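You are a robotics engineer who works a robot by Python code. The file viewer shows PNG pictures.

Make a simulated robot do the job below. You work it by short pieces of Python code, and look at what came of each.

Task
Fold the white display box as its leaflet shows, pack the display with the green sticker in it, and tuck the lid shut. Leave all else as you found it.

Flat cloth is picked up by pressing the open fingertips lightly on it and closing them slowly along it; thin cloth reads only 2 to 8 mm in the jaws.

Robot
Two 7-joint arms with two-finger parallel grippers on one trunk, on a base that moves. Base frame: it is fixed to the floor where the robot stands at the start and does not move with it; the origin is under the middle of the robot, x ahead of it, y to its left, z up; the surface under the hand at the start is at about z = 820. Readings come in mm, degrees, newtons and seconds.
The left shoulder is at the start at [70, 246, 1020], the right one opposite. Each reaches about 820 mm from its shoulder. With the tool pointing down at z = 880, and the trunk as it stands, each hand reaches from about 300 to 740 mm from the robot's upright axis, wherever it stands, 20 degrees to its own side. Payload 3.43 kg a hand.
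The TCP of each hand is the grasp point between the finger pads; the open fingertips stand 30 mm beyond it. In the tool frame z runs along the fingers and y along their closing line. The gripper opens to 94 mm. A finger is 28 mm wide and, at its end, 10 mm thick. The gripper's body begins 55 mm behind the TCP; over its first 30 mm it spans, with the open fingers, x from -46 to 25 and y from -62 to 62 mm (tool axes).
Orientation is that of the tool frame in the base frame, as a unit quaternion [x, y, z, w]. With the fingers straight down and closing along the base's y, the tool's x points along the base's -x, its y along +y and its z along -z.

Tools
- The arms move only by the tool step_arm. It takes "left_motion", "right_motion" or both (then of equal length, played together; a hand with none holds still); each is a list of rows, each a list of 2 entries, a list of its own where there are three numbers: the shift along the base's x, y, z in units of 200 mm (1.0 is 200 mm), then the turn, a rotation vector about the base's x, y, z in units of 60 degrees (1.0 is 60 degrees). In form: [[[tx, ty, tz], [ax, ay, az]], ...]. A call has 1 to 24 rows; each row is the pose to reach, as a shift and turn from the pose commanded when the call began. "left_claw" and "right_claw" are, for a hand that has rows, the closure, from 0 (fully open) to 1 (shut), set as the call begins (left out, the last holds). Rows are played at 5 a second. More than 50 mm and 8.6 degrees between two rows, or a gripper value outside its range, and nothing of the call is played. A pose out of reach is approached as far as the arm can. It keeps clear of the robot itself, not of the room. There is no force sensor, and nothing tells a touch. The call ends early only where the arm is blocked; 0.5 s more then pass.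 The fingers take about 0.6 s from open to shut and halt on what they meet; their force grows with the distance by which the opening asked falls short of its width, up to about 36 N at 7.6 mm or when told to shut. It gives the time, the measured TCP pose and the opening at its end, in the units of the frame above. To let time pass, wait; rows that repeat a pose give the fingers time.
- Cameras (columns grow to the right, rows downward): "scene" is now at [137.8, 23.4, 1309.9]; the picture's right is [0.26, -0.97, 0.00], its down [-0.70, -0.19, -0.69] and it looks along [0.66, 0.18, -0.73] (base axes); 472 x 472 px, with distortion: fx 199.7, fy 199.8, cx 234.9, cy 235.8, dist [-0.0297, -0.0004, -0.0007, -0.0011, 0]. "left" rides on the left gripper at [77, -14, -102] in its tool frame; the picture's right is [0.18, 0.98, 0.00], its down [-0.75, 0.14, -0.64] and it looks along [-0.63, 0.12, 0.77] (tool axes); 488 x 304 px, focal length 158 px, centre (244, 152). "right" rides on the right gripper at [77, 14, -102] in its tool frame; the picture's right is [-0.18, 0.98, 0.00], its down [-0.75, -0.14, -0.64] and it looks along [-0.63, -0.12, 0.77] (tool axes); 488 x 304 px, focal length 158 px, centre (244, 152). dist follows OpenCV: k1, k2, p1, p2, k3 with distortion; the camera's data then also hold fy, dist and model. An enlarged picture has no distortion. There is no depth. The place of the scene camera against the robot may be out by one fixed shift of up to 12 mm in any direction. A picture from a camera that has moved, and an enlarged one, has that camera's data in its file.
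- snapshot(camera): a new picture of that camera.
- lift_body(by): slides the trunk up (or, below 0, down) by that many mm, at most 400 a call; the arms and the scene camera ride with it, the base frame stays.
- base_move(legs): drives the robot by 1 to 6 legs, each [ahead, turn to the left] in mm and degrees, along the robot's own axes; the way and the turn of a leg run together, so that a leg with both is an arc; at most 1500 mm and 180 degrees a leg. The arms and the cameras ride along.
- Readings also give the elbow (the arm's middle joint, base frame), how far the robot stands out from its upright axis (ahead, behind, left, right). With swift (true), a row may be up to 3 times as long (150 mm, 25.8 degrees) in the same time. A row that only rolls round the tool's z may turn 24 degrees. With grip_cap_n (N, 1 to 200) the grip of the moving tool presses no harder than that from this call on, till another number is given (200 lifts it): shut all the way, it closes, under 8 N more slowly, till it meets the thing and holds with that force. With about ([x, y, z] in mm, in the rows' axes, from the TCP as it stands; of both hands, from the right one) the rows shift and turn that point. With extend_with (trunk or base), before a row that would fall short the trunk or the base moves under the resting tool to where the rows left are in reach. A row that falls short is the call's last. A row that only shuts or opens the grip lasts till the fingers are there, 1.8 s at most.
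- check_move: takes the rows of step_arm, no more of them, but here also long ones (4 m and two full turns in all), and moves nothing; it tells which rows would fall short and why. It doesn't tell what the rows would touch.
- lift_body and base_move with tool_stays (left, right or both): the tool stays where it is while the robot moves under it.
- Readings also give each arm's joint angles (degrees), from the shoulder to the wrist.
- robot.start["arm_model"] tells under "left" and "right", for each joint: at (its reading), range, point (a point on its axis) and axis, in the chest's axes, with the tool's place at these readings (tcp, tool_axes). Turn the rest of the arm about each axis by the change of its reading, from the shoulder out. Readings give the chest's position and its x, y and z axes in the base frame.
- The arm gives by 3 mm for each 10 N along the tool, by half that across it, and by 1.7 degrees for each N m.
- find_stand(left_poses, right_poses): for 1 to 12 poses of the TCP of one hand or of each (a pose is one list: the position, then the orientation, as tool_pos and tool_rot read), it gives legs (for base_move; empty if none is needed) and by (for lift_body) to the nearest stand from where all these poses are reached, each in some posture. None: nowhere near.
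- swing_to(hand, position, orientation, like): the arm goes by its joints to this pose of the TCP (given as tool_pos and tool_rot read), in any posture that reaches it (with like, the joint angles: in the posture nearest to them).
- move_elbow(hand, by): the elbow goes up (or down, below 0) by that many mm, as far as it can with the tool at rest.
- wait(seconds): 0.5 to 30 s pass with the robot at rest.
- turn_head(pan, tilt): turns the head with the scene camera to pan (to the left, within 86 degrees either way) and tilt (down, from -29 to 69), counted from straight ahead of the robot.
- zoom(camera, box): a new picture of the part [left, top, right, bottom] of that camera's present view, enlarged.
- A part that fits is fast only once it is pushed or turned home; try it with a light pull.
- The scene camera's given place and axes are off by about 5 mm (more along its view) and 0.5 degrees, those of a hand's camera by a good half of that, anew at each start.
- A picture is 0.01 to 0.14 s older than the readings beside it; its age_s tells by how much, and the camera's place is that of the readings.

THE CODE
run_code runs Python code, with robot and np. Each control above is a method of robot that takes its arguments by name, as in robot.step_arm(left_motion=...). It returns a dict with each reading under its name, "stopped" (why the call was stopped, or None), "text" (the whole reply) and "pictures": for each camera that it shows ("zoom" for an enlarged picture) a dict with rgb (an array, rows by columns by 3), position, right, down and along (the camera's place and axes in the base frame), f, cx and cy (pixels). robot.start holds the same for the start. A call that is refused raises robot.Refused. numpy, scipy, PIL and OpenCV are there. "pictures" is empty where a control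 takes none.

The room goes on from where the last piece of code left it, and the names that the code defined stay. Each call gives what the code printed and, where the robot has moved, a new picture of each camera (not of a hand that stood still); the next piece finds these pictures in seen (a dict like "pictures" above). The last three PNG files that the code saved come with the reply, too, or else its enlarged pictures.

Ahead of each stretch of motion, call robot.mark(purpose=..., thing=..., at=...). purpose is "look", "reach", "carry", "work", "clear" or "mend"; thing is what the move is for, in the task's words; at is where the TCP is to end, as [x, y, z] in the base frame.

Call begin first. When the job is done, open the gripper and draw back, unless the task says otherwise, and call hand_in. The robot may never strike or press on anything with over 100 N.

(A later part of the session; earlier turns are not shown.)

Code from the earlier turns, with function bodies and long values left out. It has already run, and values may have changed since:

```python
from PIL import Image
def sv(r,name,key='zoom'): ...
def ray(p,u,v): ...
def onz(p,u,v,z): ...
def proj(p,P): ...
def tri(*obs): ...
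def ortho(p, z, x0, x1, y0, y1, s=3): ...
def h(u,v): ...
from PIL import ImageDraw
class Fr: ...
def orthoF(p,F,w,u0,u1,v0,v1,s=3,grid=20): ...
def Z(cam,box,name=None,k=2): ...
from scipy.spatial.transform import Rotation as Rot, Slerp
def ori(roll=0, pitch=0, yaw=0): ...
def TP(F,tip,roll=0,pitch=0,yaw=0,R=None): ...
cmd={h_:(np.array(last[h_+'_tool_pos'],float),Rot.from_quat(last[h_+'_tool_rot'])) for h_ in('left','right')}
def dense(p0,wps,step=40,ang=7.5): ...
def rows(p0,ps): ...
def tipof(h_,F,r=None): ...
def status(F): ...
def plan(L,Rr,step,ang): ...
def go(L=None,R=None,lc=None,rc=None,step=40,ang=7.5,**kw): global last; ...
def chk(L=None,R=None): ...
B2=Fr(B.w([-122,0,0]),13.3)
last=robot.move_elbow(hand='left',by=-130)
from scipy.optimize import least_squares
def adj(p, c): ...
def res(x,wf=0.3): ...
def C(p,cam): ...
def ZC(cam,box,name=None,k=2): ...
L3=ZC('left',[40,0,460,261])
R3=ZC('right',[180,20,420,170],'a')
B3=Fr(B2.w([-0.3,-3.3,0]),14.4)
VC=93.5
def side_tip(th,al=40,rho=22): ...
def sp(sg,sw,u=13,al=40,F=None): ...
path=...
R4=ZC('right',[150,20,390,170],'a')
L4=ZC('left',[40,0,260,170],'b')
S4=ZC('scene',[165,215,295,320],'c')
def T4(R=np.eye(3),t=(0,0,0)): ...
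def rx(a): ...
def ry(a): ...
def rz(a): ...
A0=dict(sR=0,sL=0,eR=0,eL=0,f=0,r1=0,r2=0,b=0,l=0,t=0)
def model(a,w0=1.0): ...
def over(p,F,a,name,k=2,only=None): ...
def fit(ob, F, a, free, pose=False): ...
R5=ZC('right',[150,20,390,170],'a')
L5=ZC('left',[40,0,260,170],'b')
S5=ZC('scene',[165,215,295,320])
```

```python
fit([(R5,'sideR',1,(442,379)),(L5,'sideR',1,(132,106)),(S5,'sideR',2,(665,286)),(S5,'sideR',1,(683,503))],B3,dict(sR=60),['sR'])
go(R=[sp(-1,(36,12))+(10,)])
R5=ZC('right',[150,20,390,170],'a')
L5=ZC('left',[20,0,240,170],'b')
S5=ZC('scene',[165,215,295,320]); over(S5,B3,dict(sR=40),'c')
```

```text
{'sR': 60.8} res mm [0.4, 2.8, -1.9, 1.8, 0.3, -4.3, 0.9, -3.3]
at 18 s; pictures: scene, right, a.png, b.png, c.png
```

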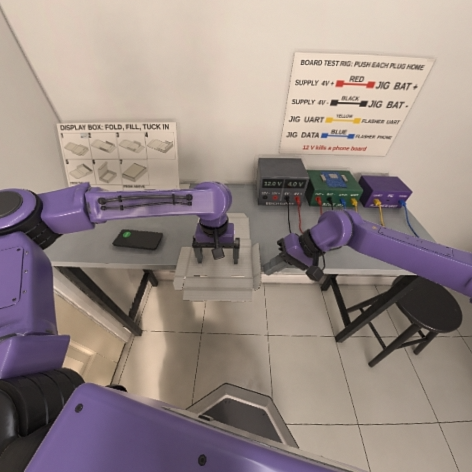

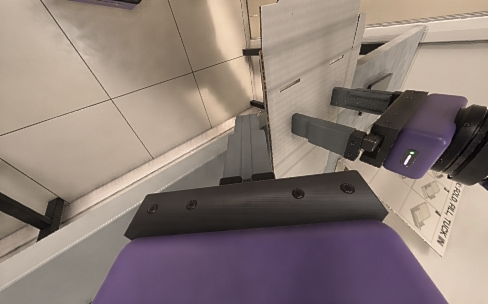

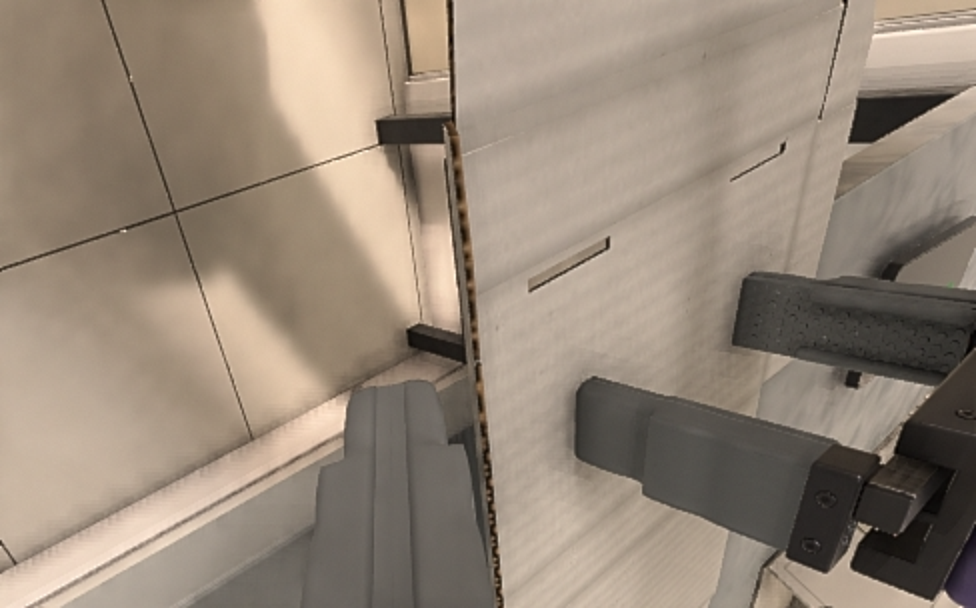

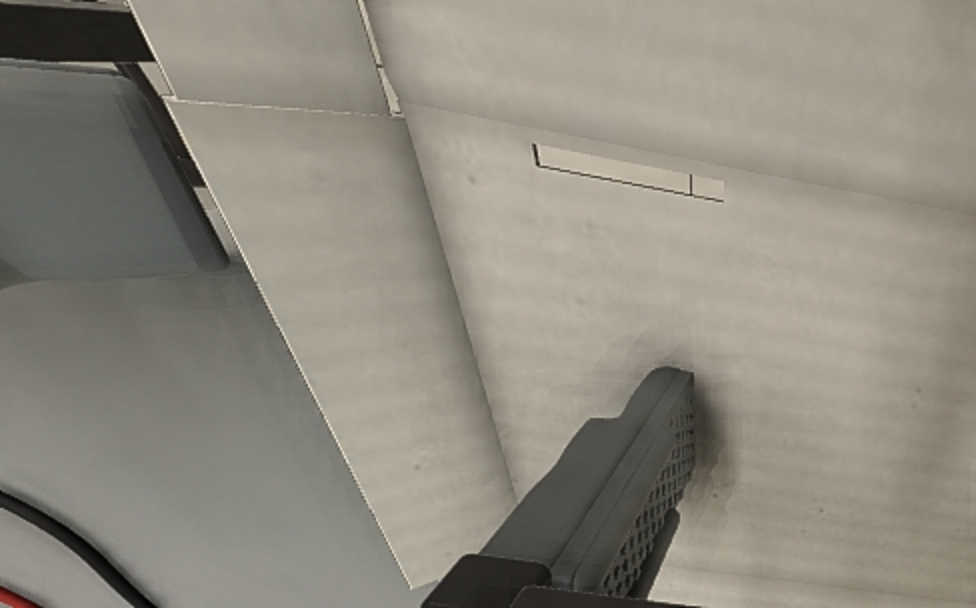

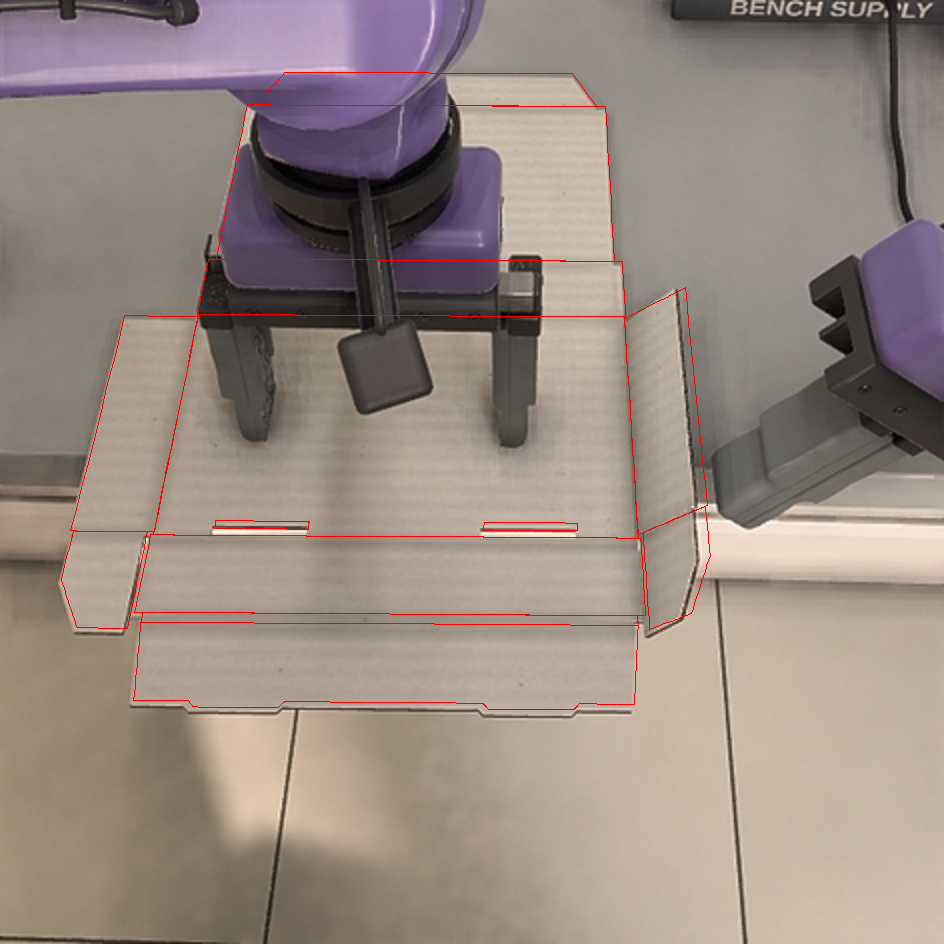

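```python
aa,B3=fit([(R5,'sideR',1,(476,365)),(L5,'sideR',1,(164,98)),(L5,'sideR',2,(411,588)),(S5,'sideR',2,(675,290)),(S5,'sideR',1,(694,508)),(S5,'sideL',2,(122,320)),(S5,'sideL',1,(70,535)),(L5,'slotR',3,(533,144)),(L5,'slotR',1,(723,201)),(R5,'slotR',3,(609,237)),(R5,'slotL',3,(785,141))],B3,dict(sR=50),['sR'],pose=True)
def side_tip(th,al=40,rho=22):
    t=np.radians(th);a=np.radians(al)
    e=np.array([np.cos(t),np.sin(t)]);N=np.array([np.sin(t),-np.cos(t)]);n=np.array([-np.cos(a),np.sin(a)]);b=np.array([np.sin(a),np.cos(a)])
    K=np.array([0,1.0])+rho*e+(6+max(0,10*n@N))*N
    return K-5*n-5*b
path=[sp(-1,side_tip(t,rho=r)) for t,r in ((55,22),(80,22),(100,22),(118,23),(132,25),(142,26),(148,27))]
robot.mark(purpose='work',thing='right side wall of the box',at=path[-1][0].tolist())
go(R=path)
status(B3)
R4=ZC('right',[150,20,390,170],'a')
L4=ZC('left',[40,0,260,170],'b')
S4=ZC('scene',[165,215,295,320]);over(S4,B3,dict(sR=148),'c')
```

```text
{'sR': 47.2, 'du': -2.6, 'dv': 3.6, 'dth': -0.4} res mm [0.7, -1.4, 1.5, -4.8, 1.1, -2.0, -0.8, -0.5, -0.9, 0.3, -2.0, -0.6, -3.8, -0.1, 3.7, -1.3, 2.7, -1.1, -23.5, 12.6, 1.2, 0.8]
left tip [58.5  5.3  0.8] err [0.4 3.2 5.3] [-0.  -0.2 -0.1] w 93.7 q [109.2, 47.6, 71.5, 110.4, -49.5, -98.3, 103.1]
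right tip [ 14.8 -78.4  15.1] err [ 1.8 -3.2  0.6] [-0.2 -0.  -0.1] w 0.0 q [98.8, 28.3, 77.5, 99.0, 109.4, 58.2, -152.8]
t 20.4 chest [0.1, -1.2, 1022.1] stopped None
at 21 s; pictures: scene, right, a.png, b.png, c.png
```

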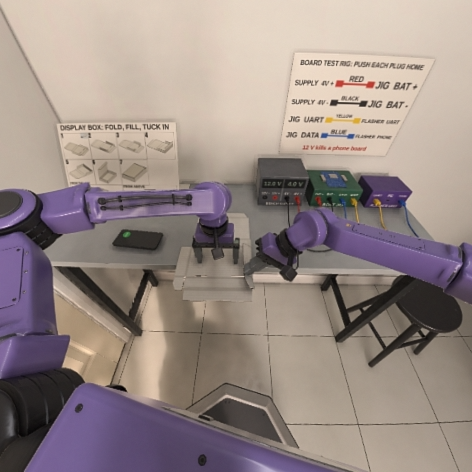

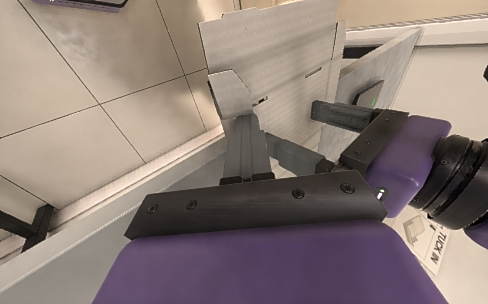

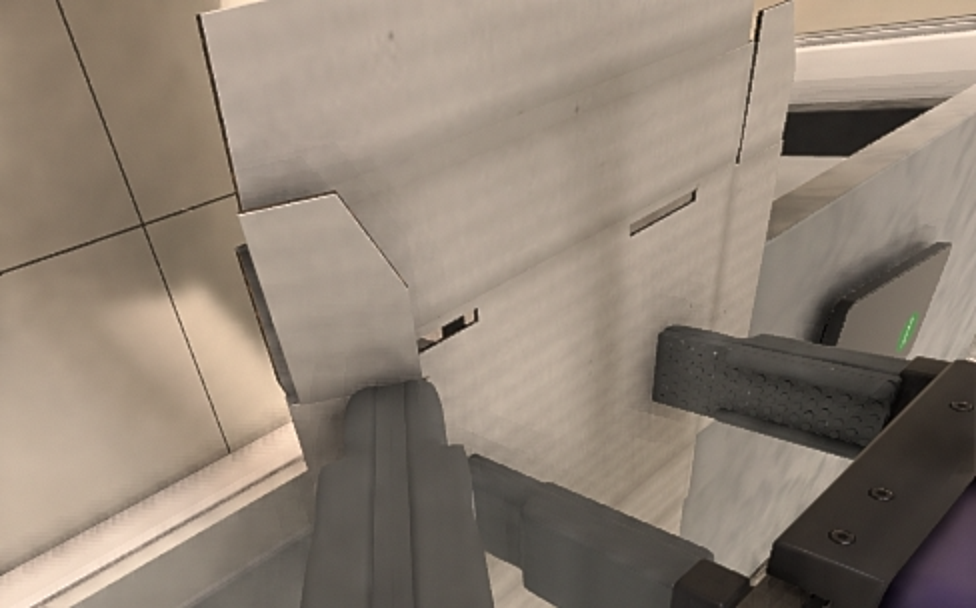

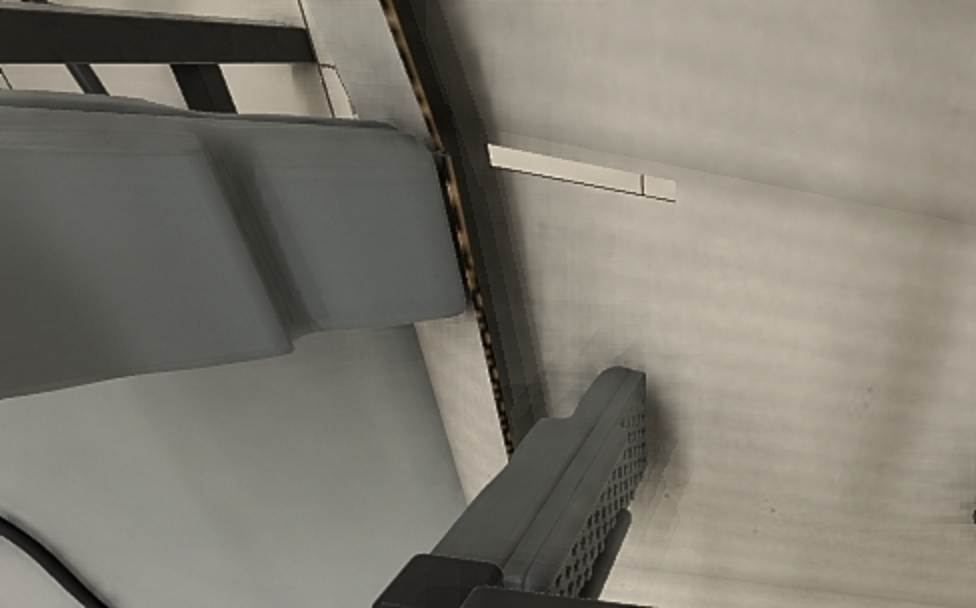

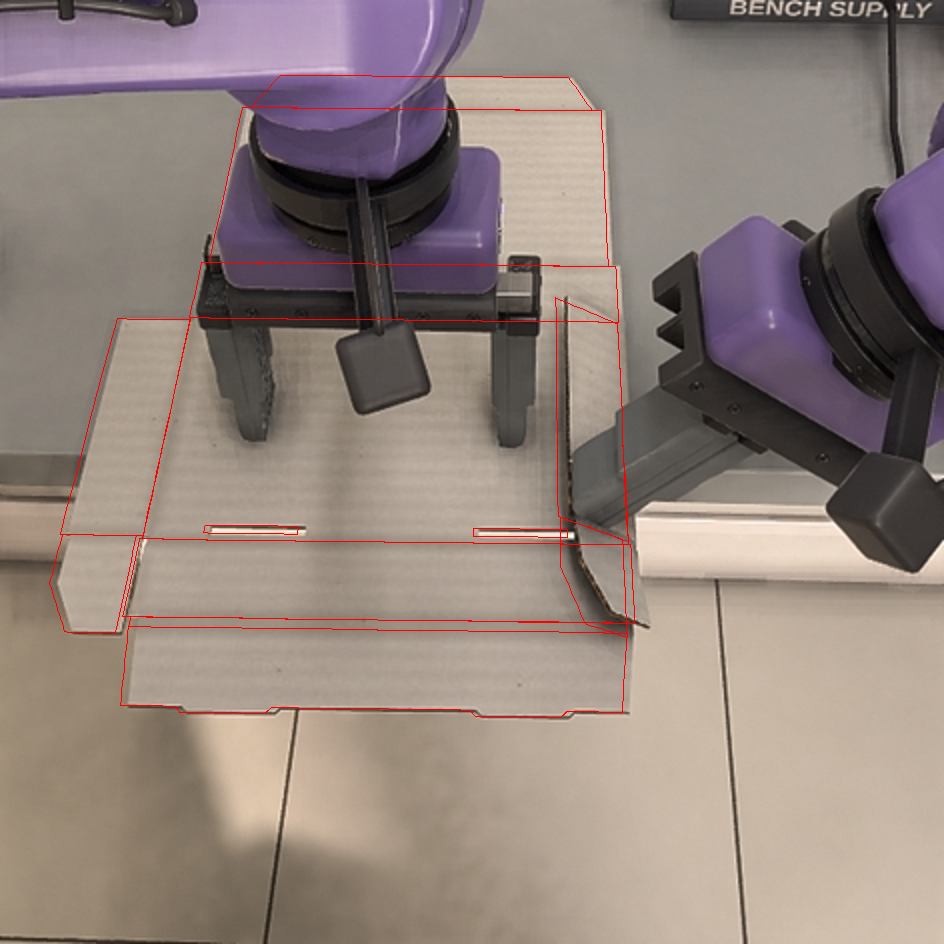

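```python
aa,B3=fit([(L4,'sideR',1,(443,155)),(S4,'sideR',2,(567,297)),(S4,'sideL',2,(122,320)),(S4,'sideL',1,(70,535)),(L4,'slotR',3,(485,144)),(L4,'slotR',1,(676,201)),(R4,'slotR',0,(478,309)),(R4,'slotL',3,(694,190)),(R4,'earR',2,(335,192)),(R4,'earR',1,(242,213)),(S4,'earR',1,(649,627))],B3,dict(sR=140),['sR','eR'],pose=True)
robot.mark(purpose='clear',thing='right side wall of the box',at=sp(-1,(22,42))[0].tolist())
go(R=[sp(-1,(-6,22)),sp(-1,(8,28)),sp(-1,(24,42))])
status(B3)
R5=ZC('right',[150,20,390,170],'a')
L5=ZC('left',[20,0,240,170],'b')
S5=ZC('scene',[165,215,295,320]); over(S5,B3,dict(sR=80),'c')
```

```text
{'sR': 142.1, 'eR': -8.2, 'du': 0.2, 'dv': -2.1, 'dth': 0.1} res mm [0.5, -2.6, -0.9, -1.7, -0.3, -0.4, -1.9, -0.0, 0.6, -1.0, -0.3, -1.0, -1.8, 1.2, -0.6, 1.3, 0.1, 1.7, -1.2, 1.8, -1.8, 0.9]
left tip [58.3  7.4  0.8] err [0.3 3.3 5.3] [-0.  -0.2 -0.1] w 93.8 q [109.2, 47.5, 71.6, 110.3, -49.4, -98.3, 103.2]
right tip [  13.4 -117.6   40.5] err [ 0.2 -0.2 -1.6] [ 0.2 -0.3 -0.2] w 0.0 q [100.9, 35.0, 78.8, 100.8, 110.7, 63.8, -158.1]
t 22.6 chest [-1.1, -0.3, 1021.9] stopped None
at 23 s; pictures: scene, right, a.png, b.png, c.png
```

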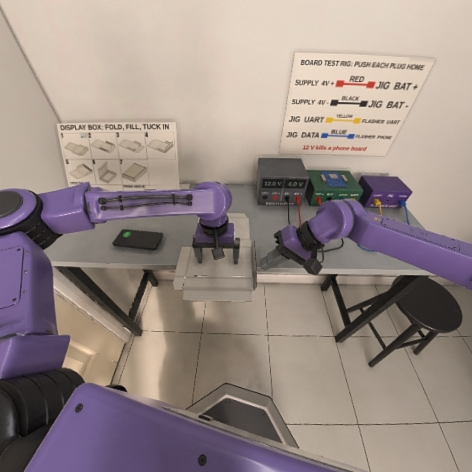

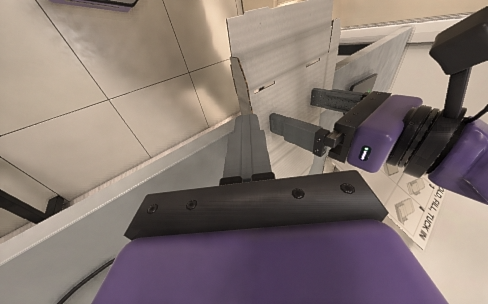

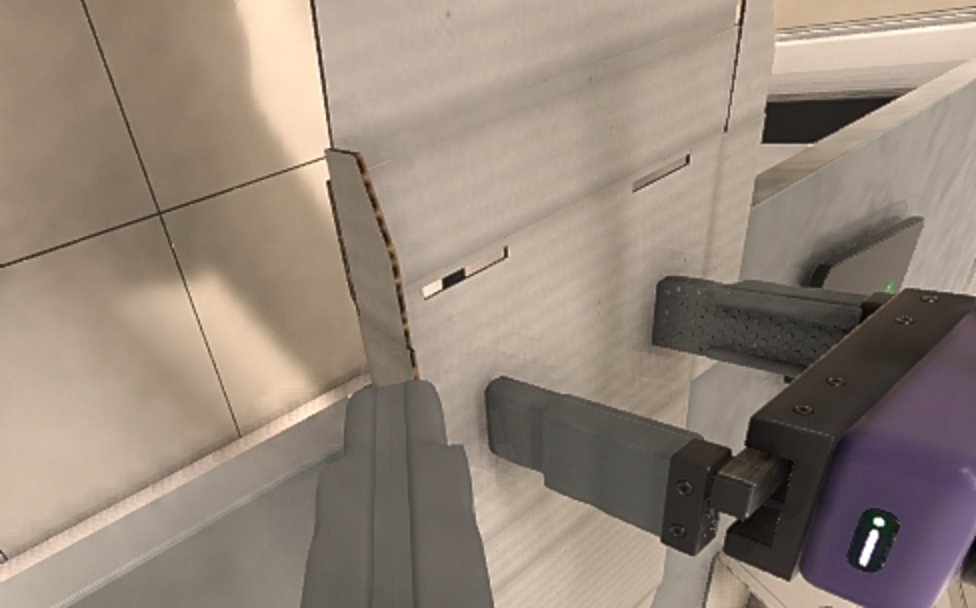

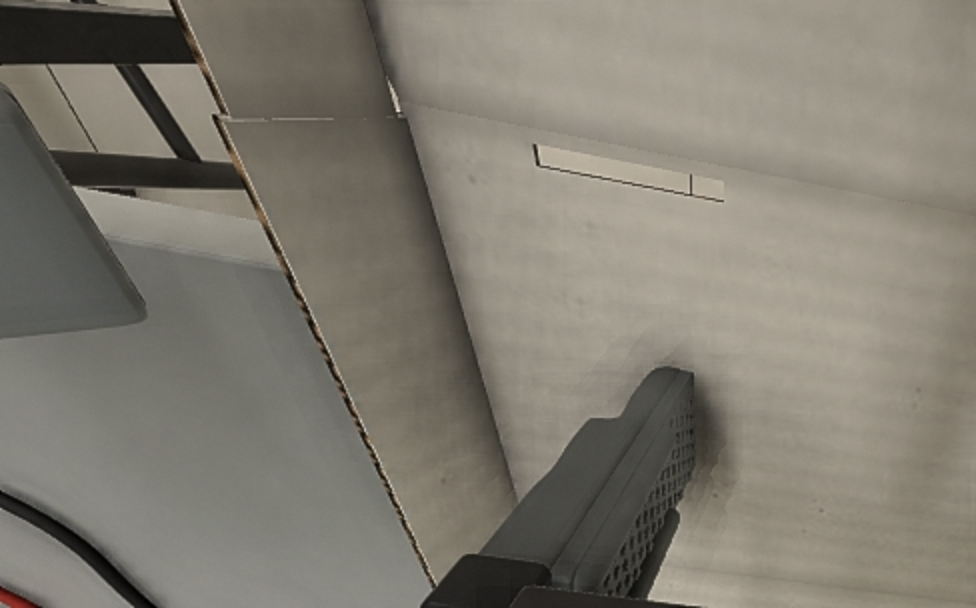

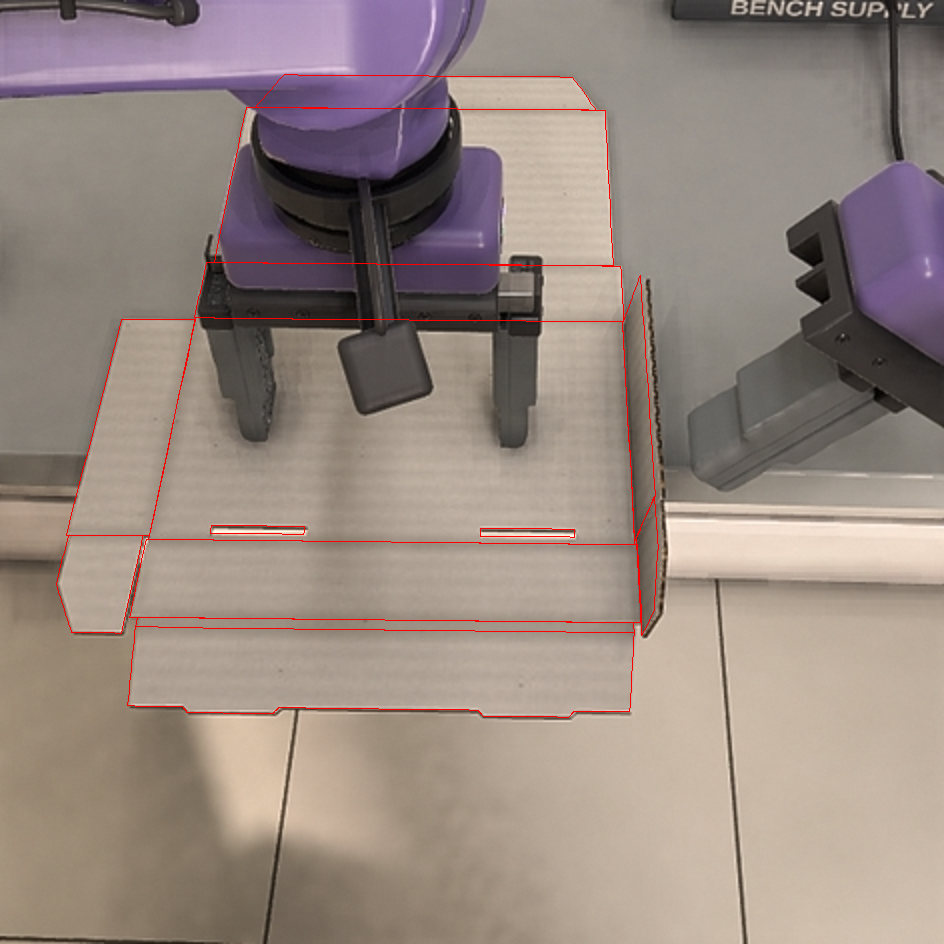

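```python
fit([(R5,'sideR',1,(411,347)),(L5,'sideR',1,(216,116)),(S5,'sideR',2,(647,280))],B3,dict(sR=75),['sR'])
from scipy.spatial import cKDTree
def boxpts(x,y,z,d=5):
    g=[np.linspace(a,b,max(2,int(abs(b-a)/d)+1)) for a,b in (x,y,z)]
    P=np.stack(np.meshgrid(*g,indexing='ij'),-1); m=np.zeros(P.shape[:3],bool)
    m[[0,-1]]=1;m[:,[0,-1]]=1;m[:,:,[0,-1]]=1; return P[m]
def sph(c,r,n=300):
    i=np.arange(n)+.5;ph=np.arccos(1-2*i/n);t=np.pi*(1+5**.5)*i
    return np.array(c)+r*np.stack([np.cos(t)*np.sin(ph),np.sin(t)*np.sin(ph),np.cos(ph)],1)
def handpts(h_,g,fingers=True):
    sy=-14 if h_=='left' else 14; Y=max(53,g/2+16); P=[]
    if fingers:
        for s in(-1,1):
            P+=[boxpts((-14,14),(s*g/2,s*(g/2+10)),(5,30),3),boxpts((-14,14),(s*g/2,s*(g/2+15)),(-55,5),3)]
    P+=[boxpts((-25,25),(-Y,Y),(-100,-55)),boxpts((-46,-25),(-25,25),(-100,-60))]
    t=np.linspace(0,2*np.pi,50)
    P+=[np.stack([46*np.cos(t),46*np.sin(t),np.full(50,z)],1) for z in range(-170,-99,6)]
    P+=[sph((0,0,-190),55,600),sph((82,sy,-108),24),boxpts((40,80),(sy/2-10,sy/2+10),(-135,-110))]
    return np.vstack(P)
def hw(h_,pose,g,fingers=True): return pose[1].apply(handpts(h_,g,fingers))+pose[0]
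def hh(pl,gl,pr,gr): return cKDTree(hw('left',pl,gl)).query(hw('right',pr,gr))[0].min().round(0)
def ear_pose(sg,e,rho,roll=15,pitch=35,w=21,F=None):
    t=np.radians(e); d=np.array([-np.cos(t),-sg*np.sin(t)]); n=np.array([np.sin(t),-sg*np.cos(t)])
    M=np.array([1.5,sg*VC])+rho*d-n*(1+9*abs(np.cos(t)))
    Rl=ori(-sg*roll,pitch)
    return TP(F or B3,np.r_[M,w]+13*Rl[:,0],R=Rl)
ep=[ear_pose(-1,e,r) for e,r in ((-18,24),(0,24),(20,24),(40,24),(60,24),(80,24),(100,26),(118,28),(135,30))]
for p in ep: print(B3.l(p[0]+30*p[1].as_matrix()[:,2]).round(0),hh(cmd['left'],94,p,0),B3.l(hw('right',p,0))[:,2].min().round(1))
cp=[sp(-1,side_tip(t,rho=r),u=42) for t,r in ((70,22),(100,22),(125,24),(145,27),(158,29),(166,30))]
for p in cp: print(B3.l(p[0]+30*p[1].as_matrix()[:,2]).round(0),hh(cmd['left'],94,p,0),B3.l(hw('right',p,0))[:,2].min().round(1))
chk(R=cp+ep)
```

```text
{'sR': 76.7} res mm [0.3, 3.1, 0.3, -2.3, -1.0, -1.8]
[ -29. -108.   14.] 57.0 3.5
[ -33. -102.   14.] 54.0 3.5
[-35. -92.  14.] 47.0 3.5
[-33. -82.  14.] 39.0 3.5
[-26. -74.  14.] 29.0 3.5
[-16. -68.  14.] 20.0 3.5
[ -7. -66.  14.] 14.0 3.5
[ -1. -64.  14.] 11.0 3.5
[  7. -65.  14.] 10.0 3.5
[  42. -107.   13.] 42.0 6.1
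[ 42. -96.  17.] 31.0 10.2
[ 42. -85.  17.] 20.0 10.6
[ 42. -76.  15.] 11.0 8.6
[ 42. -71.  13.] 5.0 6.8
[ 42. -68.  11.] 3.0 4.9
every row is in reach
at 23 s; pictures: scene
```

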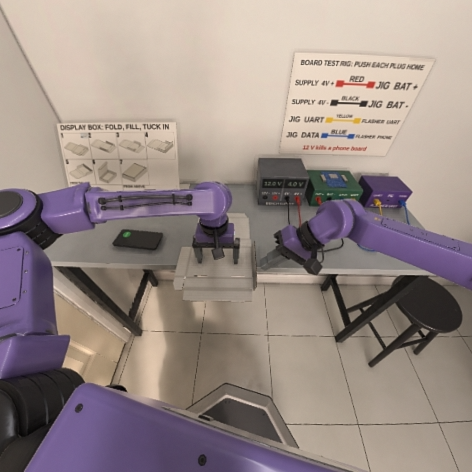

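```python
cp=[sp(-1,(18,24),u=20)]+[sp(-1,side_tip(t,rho=r),u=23) for t,r in ((85,22),(105,22),(125,24),(145,26),(158,27),(167,28),(167,28))]
robot.mark(purpose='work',thing='right side wall of the box',at=cp[-1][0].tolist())
go(R=cp)
status(B3)
S4=ZC('scene',[165,215,295,320]);over(S4,B3,dict(sR=165),'a')
e0=ear_pose(-1,-32,24)
robot.mark(purpose='reach',thing='right ear of the box',at=e0[0].tolist())
go(R=[sp(-1,(-12,20),u=23),sp(-1,(4,26),u=20),sp(-1,(24,26),u=10),TP(B3,[-12,-122,20],28,18),e0])
status(B3)
L5=ZC('left',[20,0,240,170],'b')
S5=ZC('scene',[165,215,295,320]); over(S5,B3,dict(sR=90),'c')
```

```text
left tip [58.2  7.6  0.9] err [0.3 3.5 5.4] [-0.  -0.2 -0.1] w 93.6 q [109.2, 47.8, 71.5, 110.4, -49.5, -98.3, 103.0]
right tip [ 22.1 -76.4  12.7] err [-1.  -7.1  2.3] [-0.3 -0.1 -0.3] w 0.0 q [98.7, 26.6, 77.1, 96.3, 110.0, 58.6, -154.1]
t 24.5 chest [-1.3, -2.1, 1021.2] stopped None
left tip [58.1  7.5  0.8] err [0.2 3.3 5.3] [-0.  -0.1 -0.1] w 93.6 q [109.4, 47.5, 71.6, 110.3, -49.1, -98.5, 103.3]
right tip [ -23.9 -111.4   13.3] err [ 1.1  0.1 -0.5] [0.1 0.  0.1] w 0.0 q [126.0, 23.2, 60.3, 131.4, 48.4, 56.3, -82.3]
t 27.0 chest [-1.1, -0.1, 1017.8] stopped None
at 27 s; pictures: scene, right, a.png, b.png, c.png
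```

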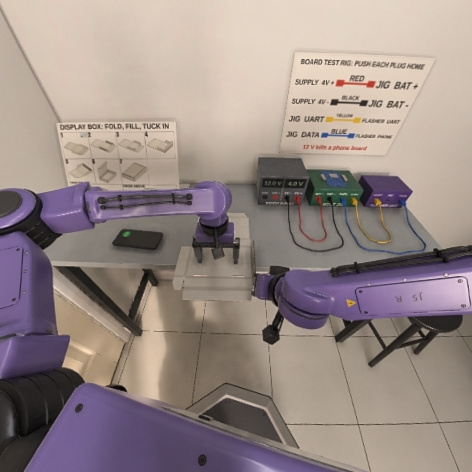

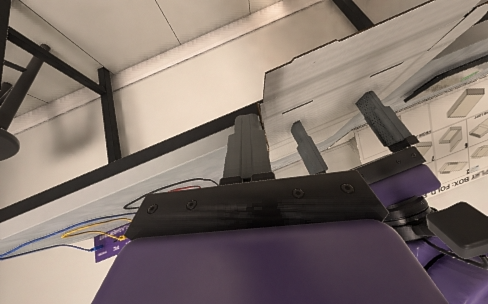

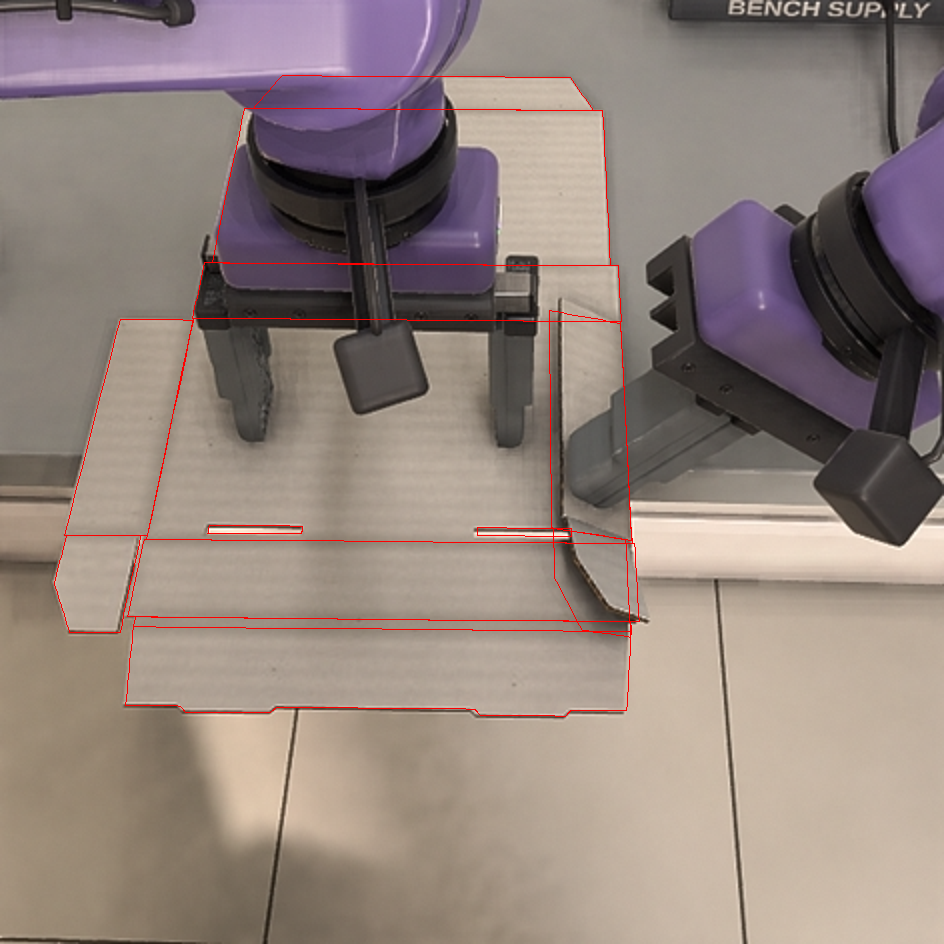

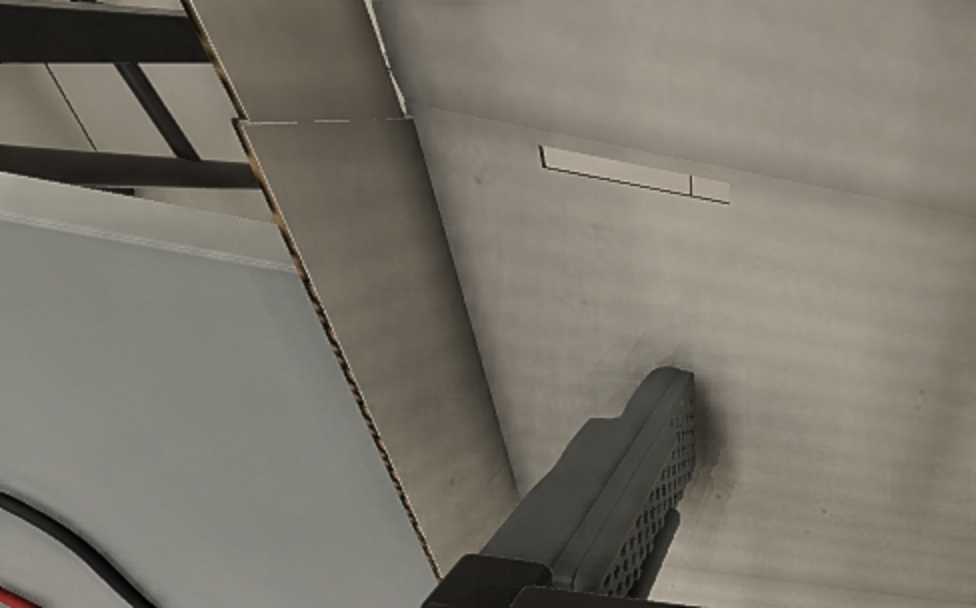

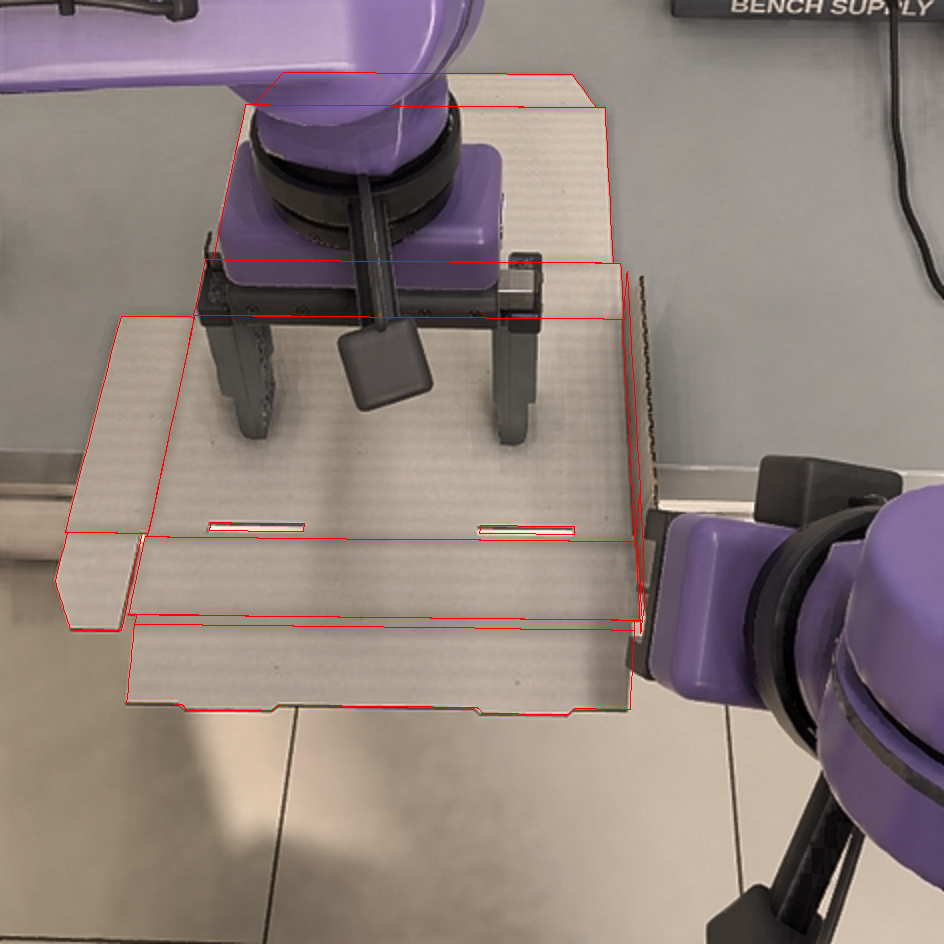

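```python
ep=[ear_pose(-1,e,r) for e,r in ((0,24),(20,24),(40,24),(60,24),(80,24),(100,26),(118,28),(132,29))]
robot.mark(purpose='work',thing='right ear of the box',at=ep[-1][0].tolist())
go(R=ep)
status(B3)
R5=ZC('right',[170,30,390,170],'a')
L5=ZC('left',[20,0,240,170],'b')
S5=ZC('scene',[165,215,295,320]); over(S5,B3,dict(sR=85,eR=130),'c')
```

```text
left tip [58.1  7.4  0.8] err [0.2 3.2 5.3] [-0.  -0.2  0. ] w 93.6 q [109.4, 47.5, 71.6, 110.3, -49.1, -98.5, 103.3]
right tip [  5.9 -64.5  12.9] err [ 0.9  0.8 -0.8] [-0.   0.   0.1] w 0.0 q [123.1, 13.2, 63.4, 120.6, 52.5, 56.5, -83.7]
t 29.0 chest [-1.1, -0.2, 1017.8] stopped None
at 29 s; pictures: scene, right, a.png, b.png, c.png
```

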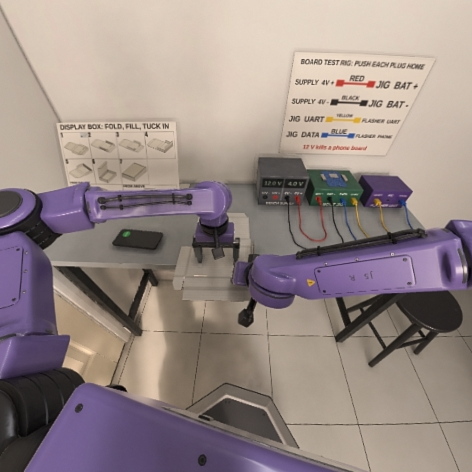

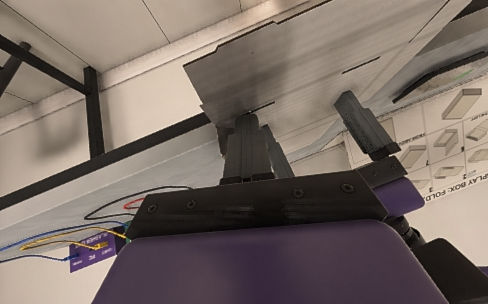

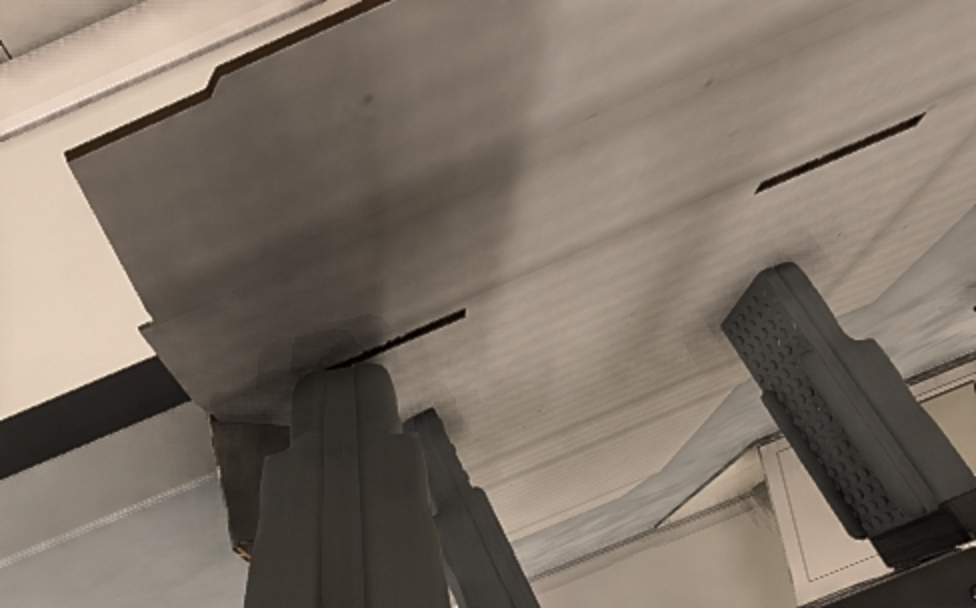

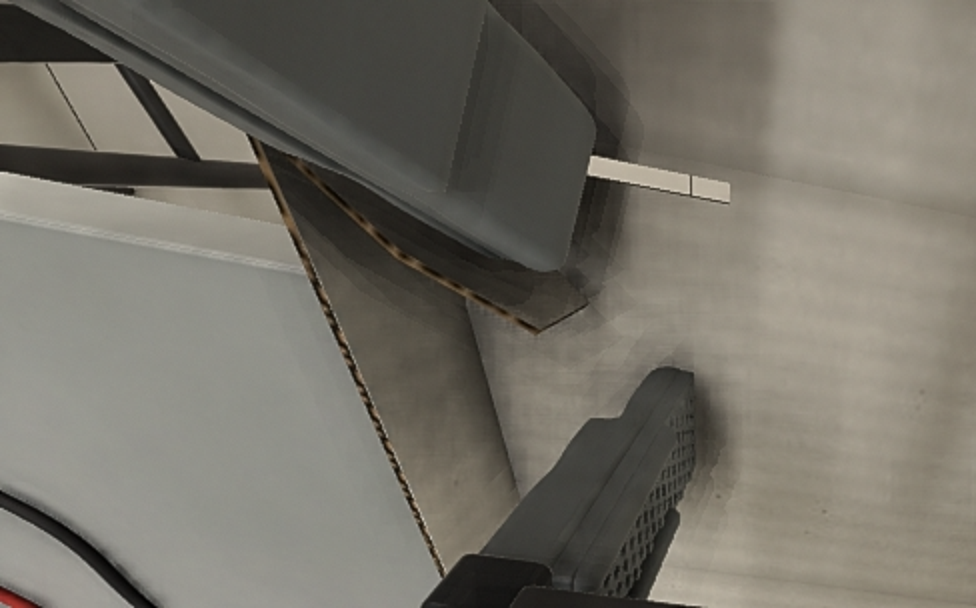

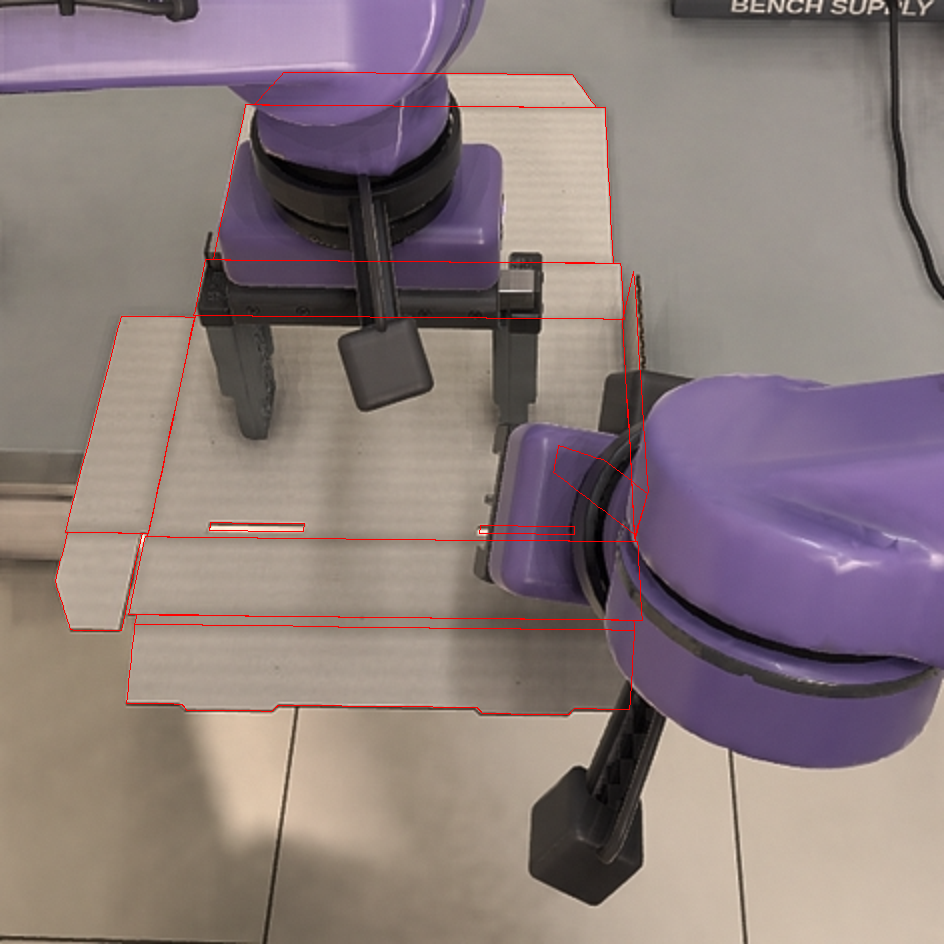

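```python
fit([(L5,'earR',2,(540,332)),(L5,'earR',1,(588,305)),(L5,'earR',3,(402,256)),(S5,'sideR',2,(638,275))],B3,dict(sR=85,eR=130),['sR','eR'])
holdR=TP(B3,[66,-28,5],40)
print(B3.l(hw('right',holdR,0))[:,2].min())
lp=[sp(1,(48,-10)),sp(1,(34,-18)),sp(1,(31,-6))]+[sp(1,side_tip(t,rho=r),u=u) for t,r,u in ((20,22,13),(40,22,14),(60,22,16),(80,22,18),(100,22,20),(118,23,20),(132,25,20),(141,26,20))]
le=[ear_pose(1,e,r) for e,r in ((-32,24),(0,24),(20,24),(40,24),(60,24),(80,24),(100,26),(118,28),(135,29))]
print([hh(p,0,holdR,0) for p in lp+le])
chk(L=[TP(B3,[58,20,50]),TP(B3,[30,140,50],-30)]+lp+le)
chk(R=[TP(B3,[-15,-70,55],20,30),TP(B3,[60,-40,50],40),holdR])
```

```text
{'sR': 85.2, 'eR': 134.7} res mm [-0.5, -0.4, -1.5, -0.9, -0.3, -1.3, -1.8, -1.4]
-1.4278760968653614
[np.float64(157.0), np.float64(144.0), np.float64(140.0), np.float64(132.0), np.float64(130.0), np.float64(125.0), np.float64(119.0), np.float64(111.0), np.float64(104.0), np.float64(97.0), np.float64(93.0), np.float64(141.0), np.float64(137.0), np.float64(130.0), np.float64(121.0), np.float64(110.0), np.float64(100.0), np.float64(93.0), np.float64(88.0), np.float64(87.0)]
left hand would fall short: row 14, 15, 16, 17, 18, 19, 20, 21, 22 (row 14: joint 4 at its end (1 is at the shoulder); short by 37.0 mm and 25.0 degrees; the last pose is in reach with the trunk moved by 150.0 mm; with extend_with the robot looks for a place from which the rows are in reach)
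every row is in reach
at 29 s; pictures: scene
```

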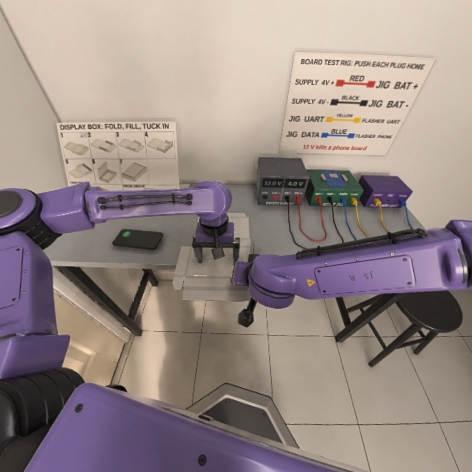

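```python
AM=robot.start['arm_model']
def fk(h_,q,full=False):
    m=AM[h_];Rm=np.eye(3);t=np.zeros(3);pts=[]
    for i in range(7):
        p=np.array(m['point'][i]);Ri=Rot.from_rotvec(np.radians(q[i]-m['at'][i])*np.array(m['axis'][i])).as_matrix()
        pts.append(Rm@p+t); t=t+Rm@(p-Ri@p);Rm=Rm@Ri
    return (Rm@np.array(m['tcp'])+t,Rm@np.array(m['tool_axes']).T)+((np.array(pts),) if full else ())
def ik(h_,pose,q0,chest):
    lo,hi=np.array(AM[h_]['range']).T; P=pose[0]-chest;Rm=pose[1].as_matrix()
    def rs(q):
        p,r=fk(h_,q);return np.r_[p-P,200*Rot.from_matrix(r@Rm.T).as_rotvec(),0.01*(q-q0),0.1*np.maximum(0,15-np.minimum(q-lo,hi-q))]
    s=least_squares(rs,np.clip(q0,lo+.1,hi-.1),bounds=(lo,hi));return s.x,np.linalg.norm(s.fun[:6])
def sim(h_,poses,dz=0,q=None,chest=None):
    q=np.array(last[h_+'_joint angles']) if q is None else q; chest=np.array(last['chest position'] if chest is None else chest)+[0,0,dz]
    for p in poses:
        q,e=ik(h_,p,q,chest);J=fk(h_,q,True)[2]+chest
        print(q.round(0),round(e,1),'elb',J[3].round(0),'wr',J[5].round(0))
    return q
fr=[TP(B3,[-30,60,60],0,15,-45),TP(B3,[-90,20,10],0,30,-90),TP(B3,[-75,20,-15],0,30,-90),TP(B3,[-50,20,30],0,25,-90),TP(B3,[0,20,45],0,20,-90),TP(B3,[5,20,8],0,0,-90)]
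le=[ear_pose(1,e,r,roll=8,pitch=15,w=15) for e,r in ((-32,24),(60,24),(135,29))]
for dz in(0,110):
    print(dz); sim('left',[lp[0],lp[-1]]+le+fr,dz); sim('right',[holdR],dz)
print([hh(p,30,holdR,0) for p in fr])
chk(L=[TP(B3,[58,20,50]),TP(B3,[30,140,50],-30),lp[0],lp[-1]]+le+fr)
```

```text
0
[112. 102.  63. 125. -41. -77.  52.] 0.0 elb [ 40. 534. 992.] wr [358. 425. 980.]
[113.  92.  65. 127. -44. -70.  61.] 0.0 elb [  91.  536. 1014.] wr [ 380.  365. 1005.]
[119.  86.  67. 144. -63. -98. 103.] 15.5 elb [ 114.  533. 1030.] wr [ 319.  268. 1047.]
[119.  77.  67. 144. -66. -94. 111.] 9.7 elb [ 157.  521. 1053.] wr [ 319.  228. 1046.]
[118.  74.  67. 140. -69. -91. 108.] 0.0 elb [ 167.  517. 1057.] wr [ 339.  229. 1043.]
[ 123.   66.   74.  142.  -51. -107.   77.] 0.0 elb [ 195.  498. 1091.] wr [ 315.  185. 1094.]
[128.  34.  64. 144. -62. -99.  62.] 42.7 elb [ 278.  384. 1166.] wr [ 257.   78. 1028.]
[124.  35.  60. 144. -72. -97.  61.] 36.0 elb [ 286.  390. 1147.] wr [266.  89. 999.]
[131.  48.  63. 144. -64. -95.  46.] 13.8 elb [ 240.  442. 1147.] wr [ 286.  123. 1054.]
[129.  53.  64. 136. -62. -95.  33.] 0.0 elb [ 229.  462. 1129.] wr [ 336.  149. 1073.]
[119.  52.  64. 122. -47. -95.  18.] 0.0 elb [ 250.  456. 1105.] wr [ 414.  168. 1049.]
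[  87.   15.   90.   81.   96.   69. -155.] 0.0 elb [ 356. -293. 1004.] wr [519.  -0. 994.]
110
[101.  95.  54. 119. -48. -56.  32.] 0.0 elb [  69.  536. 1110.] wr [358. 425. 980.]
[102.  86.  55. 122. -53. -50.  45.] 0.0 elb [ 113.  533. 1121.] wr [ 380.  365. 1005.]
[101.  86.  59. 144. -96. -79. 101.] 6.0 elb [ 117.  533. 1122.] wr [ 306.  267. 1042.]
[100.  76.  60. 144. -98. -80. 112.] 0.0 elb [ 165.  521. 1130.] wr [ 306.  229. 1043.]
[100.  72.  62. 138. -95. -77. 109.] 0.0 elb [ 185.  513. 1135.] wr [ 339.  229. 1043.]
[108.  65.  64. 143. -79. -95.  78.] 0.0 elb [ 212.  497. 1162.] wr [ 315.  185. 1094.]
[  91.   38.   63.  144.  -95. -116.   75.] 25.1 elb [ 313.  404. 1117.] wr [ 235.   94. 1014.]
[  83.   45.   63.  144. -108. -112.   68.] 9.0 elb [ 289.  432. 1088.] wr [237. 114. 993.]
[  90.   52.   71.  144.  -93. -107.   55.] 6.7 elb [ 271.  455. 1120.] wr [ 278.  127. 1050.]
[  92.   56.   77.  136.  -87. -101.   39.] 0.0 elb [ 255.  470. 1127.] wr [ 336.  149. 1073.]
[ 87.  54.  80. 121. -69. -96.  21.] 0.0 elb [ 263.  462. 1111.] wr [ 414.  168. 1049.]
[  75.   13.   88.   75.   92.   62. -160.] 0.0 elb [ 348. -283. 1053.] wr [519.  -0. 995.]
[np.float64(98.0), np.float64(100.0), np.float64(96.0), np.float64(70.0), np.float64(52.0), np.float64(19.0)]
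left hand would fall short: row 5, 6, 9, 10, 11 (row 5: joint 4 at its end (1 is at the shoulder); short by 16.0 mm and 9.0 degrees; another posture of the arm reaches the last pose; with extend_with the robot looks for a place from which the rows are in reach)
at 29 s; pictures: scene
```

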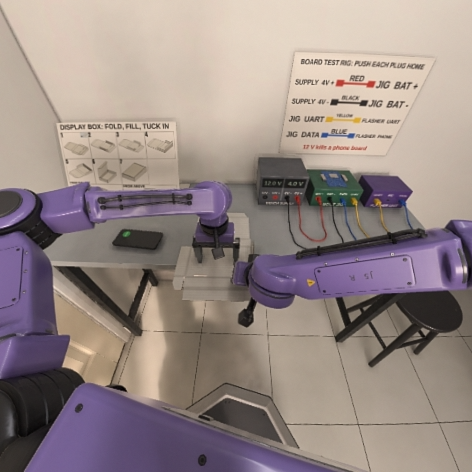

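```python
def sync(hs=('left','right')):
    for h_ in hs: cmd[h_]=(np.array(last[h_+'_tool_pos'],float),Rot.from_quat(last[h_+'_tool_rot']))
Rp=[ear_pose(-1,110,28),ear_pose(-1,85,27,w=23),ear_pose(-1,58,29,w=28),TP(B3,[-32,-80,42],20,30),TP(B3,[-32,-92,62],25,24),TP(B3,[-25,-105,70],30,19)]
Lp=[cmd['left']]*3+[TP(B3,[58,6,15]),TP(B3,[58,12,45]),TP(B3,[58,25,65],-6)]
robot.mark(purpose='clear',thing='white display box',at=Rp[-1][0].tolist())
go(L=Lp,R=Rp,ang=8.2)
status(B3)
robot.mark(purpose='reach',thing='left side wall of the box',at=TP(B3,[12,140,65])[0].tolist())
last=robot.base_move(legs=[[-45,14]])
print(last['text']); sync(); status(B3)
S5=ZC('scene',[195,200,325,305]); over(S5,B3,dict(sR=80,eR=70),'c')
```

```text
left tip [57.3 27.5 66.6] err [-0.7  2.5  1.6] [-0.   0.  -0.2] w 94.1 q [115.7, 55.6, 75.0, 112.4, -40.3, -102.4, 100.8]
right tip [ -23.3 -104.    69.6] err [ 1.7  1.2 -0.3] [-0.3  0.2 -0.1] w 0.0 q [119.3, 36.6, 71.3, 123.3, 87.0, 50.7, -116.8]
t 30.8 chest [0.0, -0.2, 1020.9] stopped None
time_s: 32.7
left_tool_pos: [358.1, 291.5, 917.5]
left_tool_rot: [-0.241, 0.969, -0.05, 0.012]
left_gripper_width: 94.1
left_joint angles: [115.8, 55.4, 74.8, 112.4, -40.4, -102.3, 100.9]
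left_elbow: [77.5, 506.4, 1095.4]
right_tool_pos: [349.6, 117.3, 915.1]
right_tool_rot: [-0.193, 0.934, 0.287, 0.093]
right_gripper_width: 0.0
right_joint angles: [119.1, 36.9, 71.3, 123.3, 87.0, 50.3, -117.4]
right_elbow: [335.1, -319.8, 1131.0]
trunk travel left (down, up): [-601.0, 239.0]
robot x, y, heading: [-43.9, -7.6, 13.9]
stands out: [513.0, 272.0, 540.0, 468.0]
chest position: [-44.0, -5.3, 1021.9]
chest axes: [[0.9704, 0.2414, -0.0004], [-0.2414, 0.9704, 0.0002], [0.0005, -0.0001, 1.0]]
head pan, tilt: [14.9, 46.7]
left tip [-18.4 150.   66.7] err [0. 0. 0.] [0. 0. 0.] w 94.1 q [115.8, 55.4, 74.8, 112.4, -40.4, -102.3, 100.9]
right tip [-63.9   2.3  69.6] err [0. 0. 0.] [0. 0. 0.] w 0.0 q [119.1, 36.9, 71.3, 123.3, 87.0, 50.3, -117.4]
t 32.7 chest [-44.0, -5.3, 1021.9] stopped None
at 33 s; pictures: scene, right, left, c.png
```

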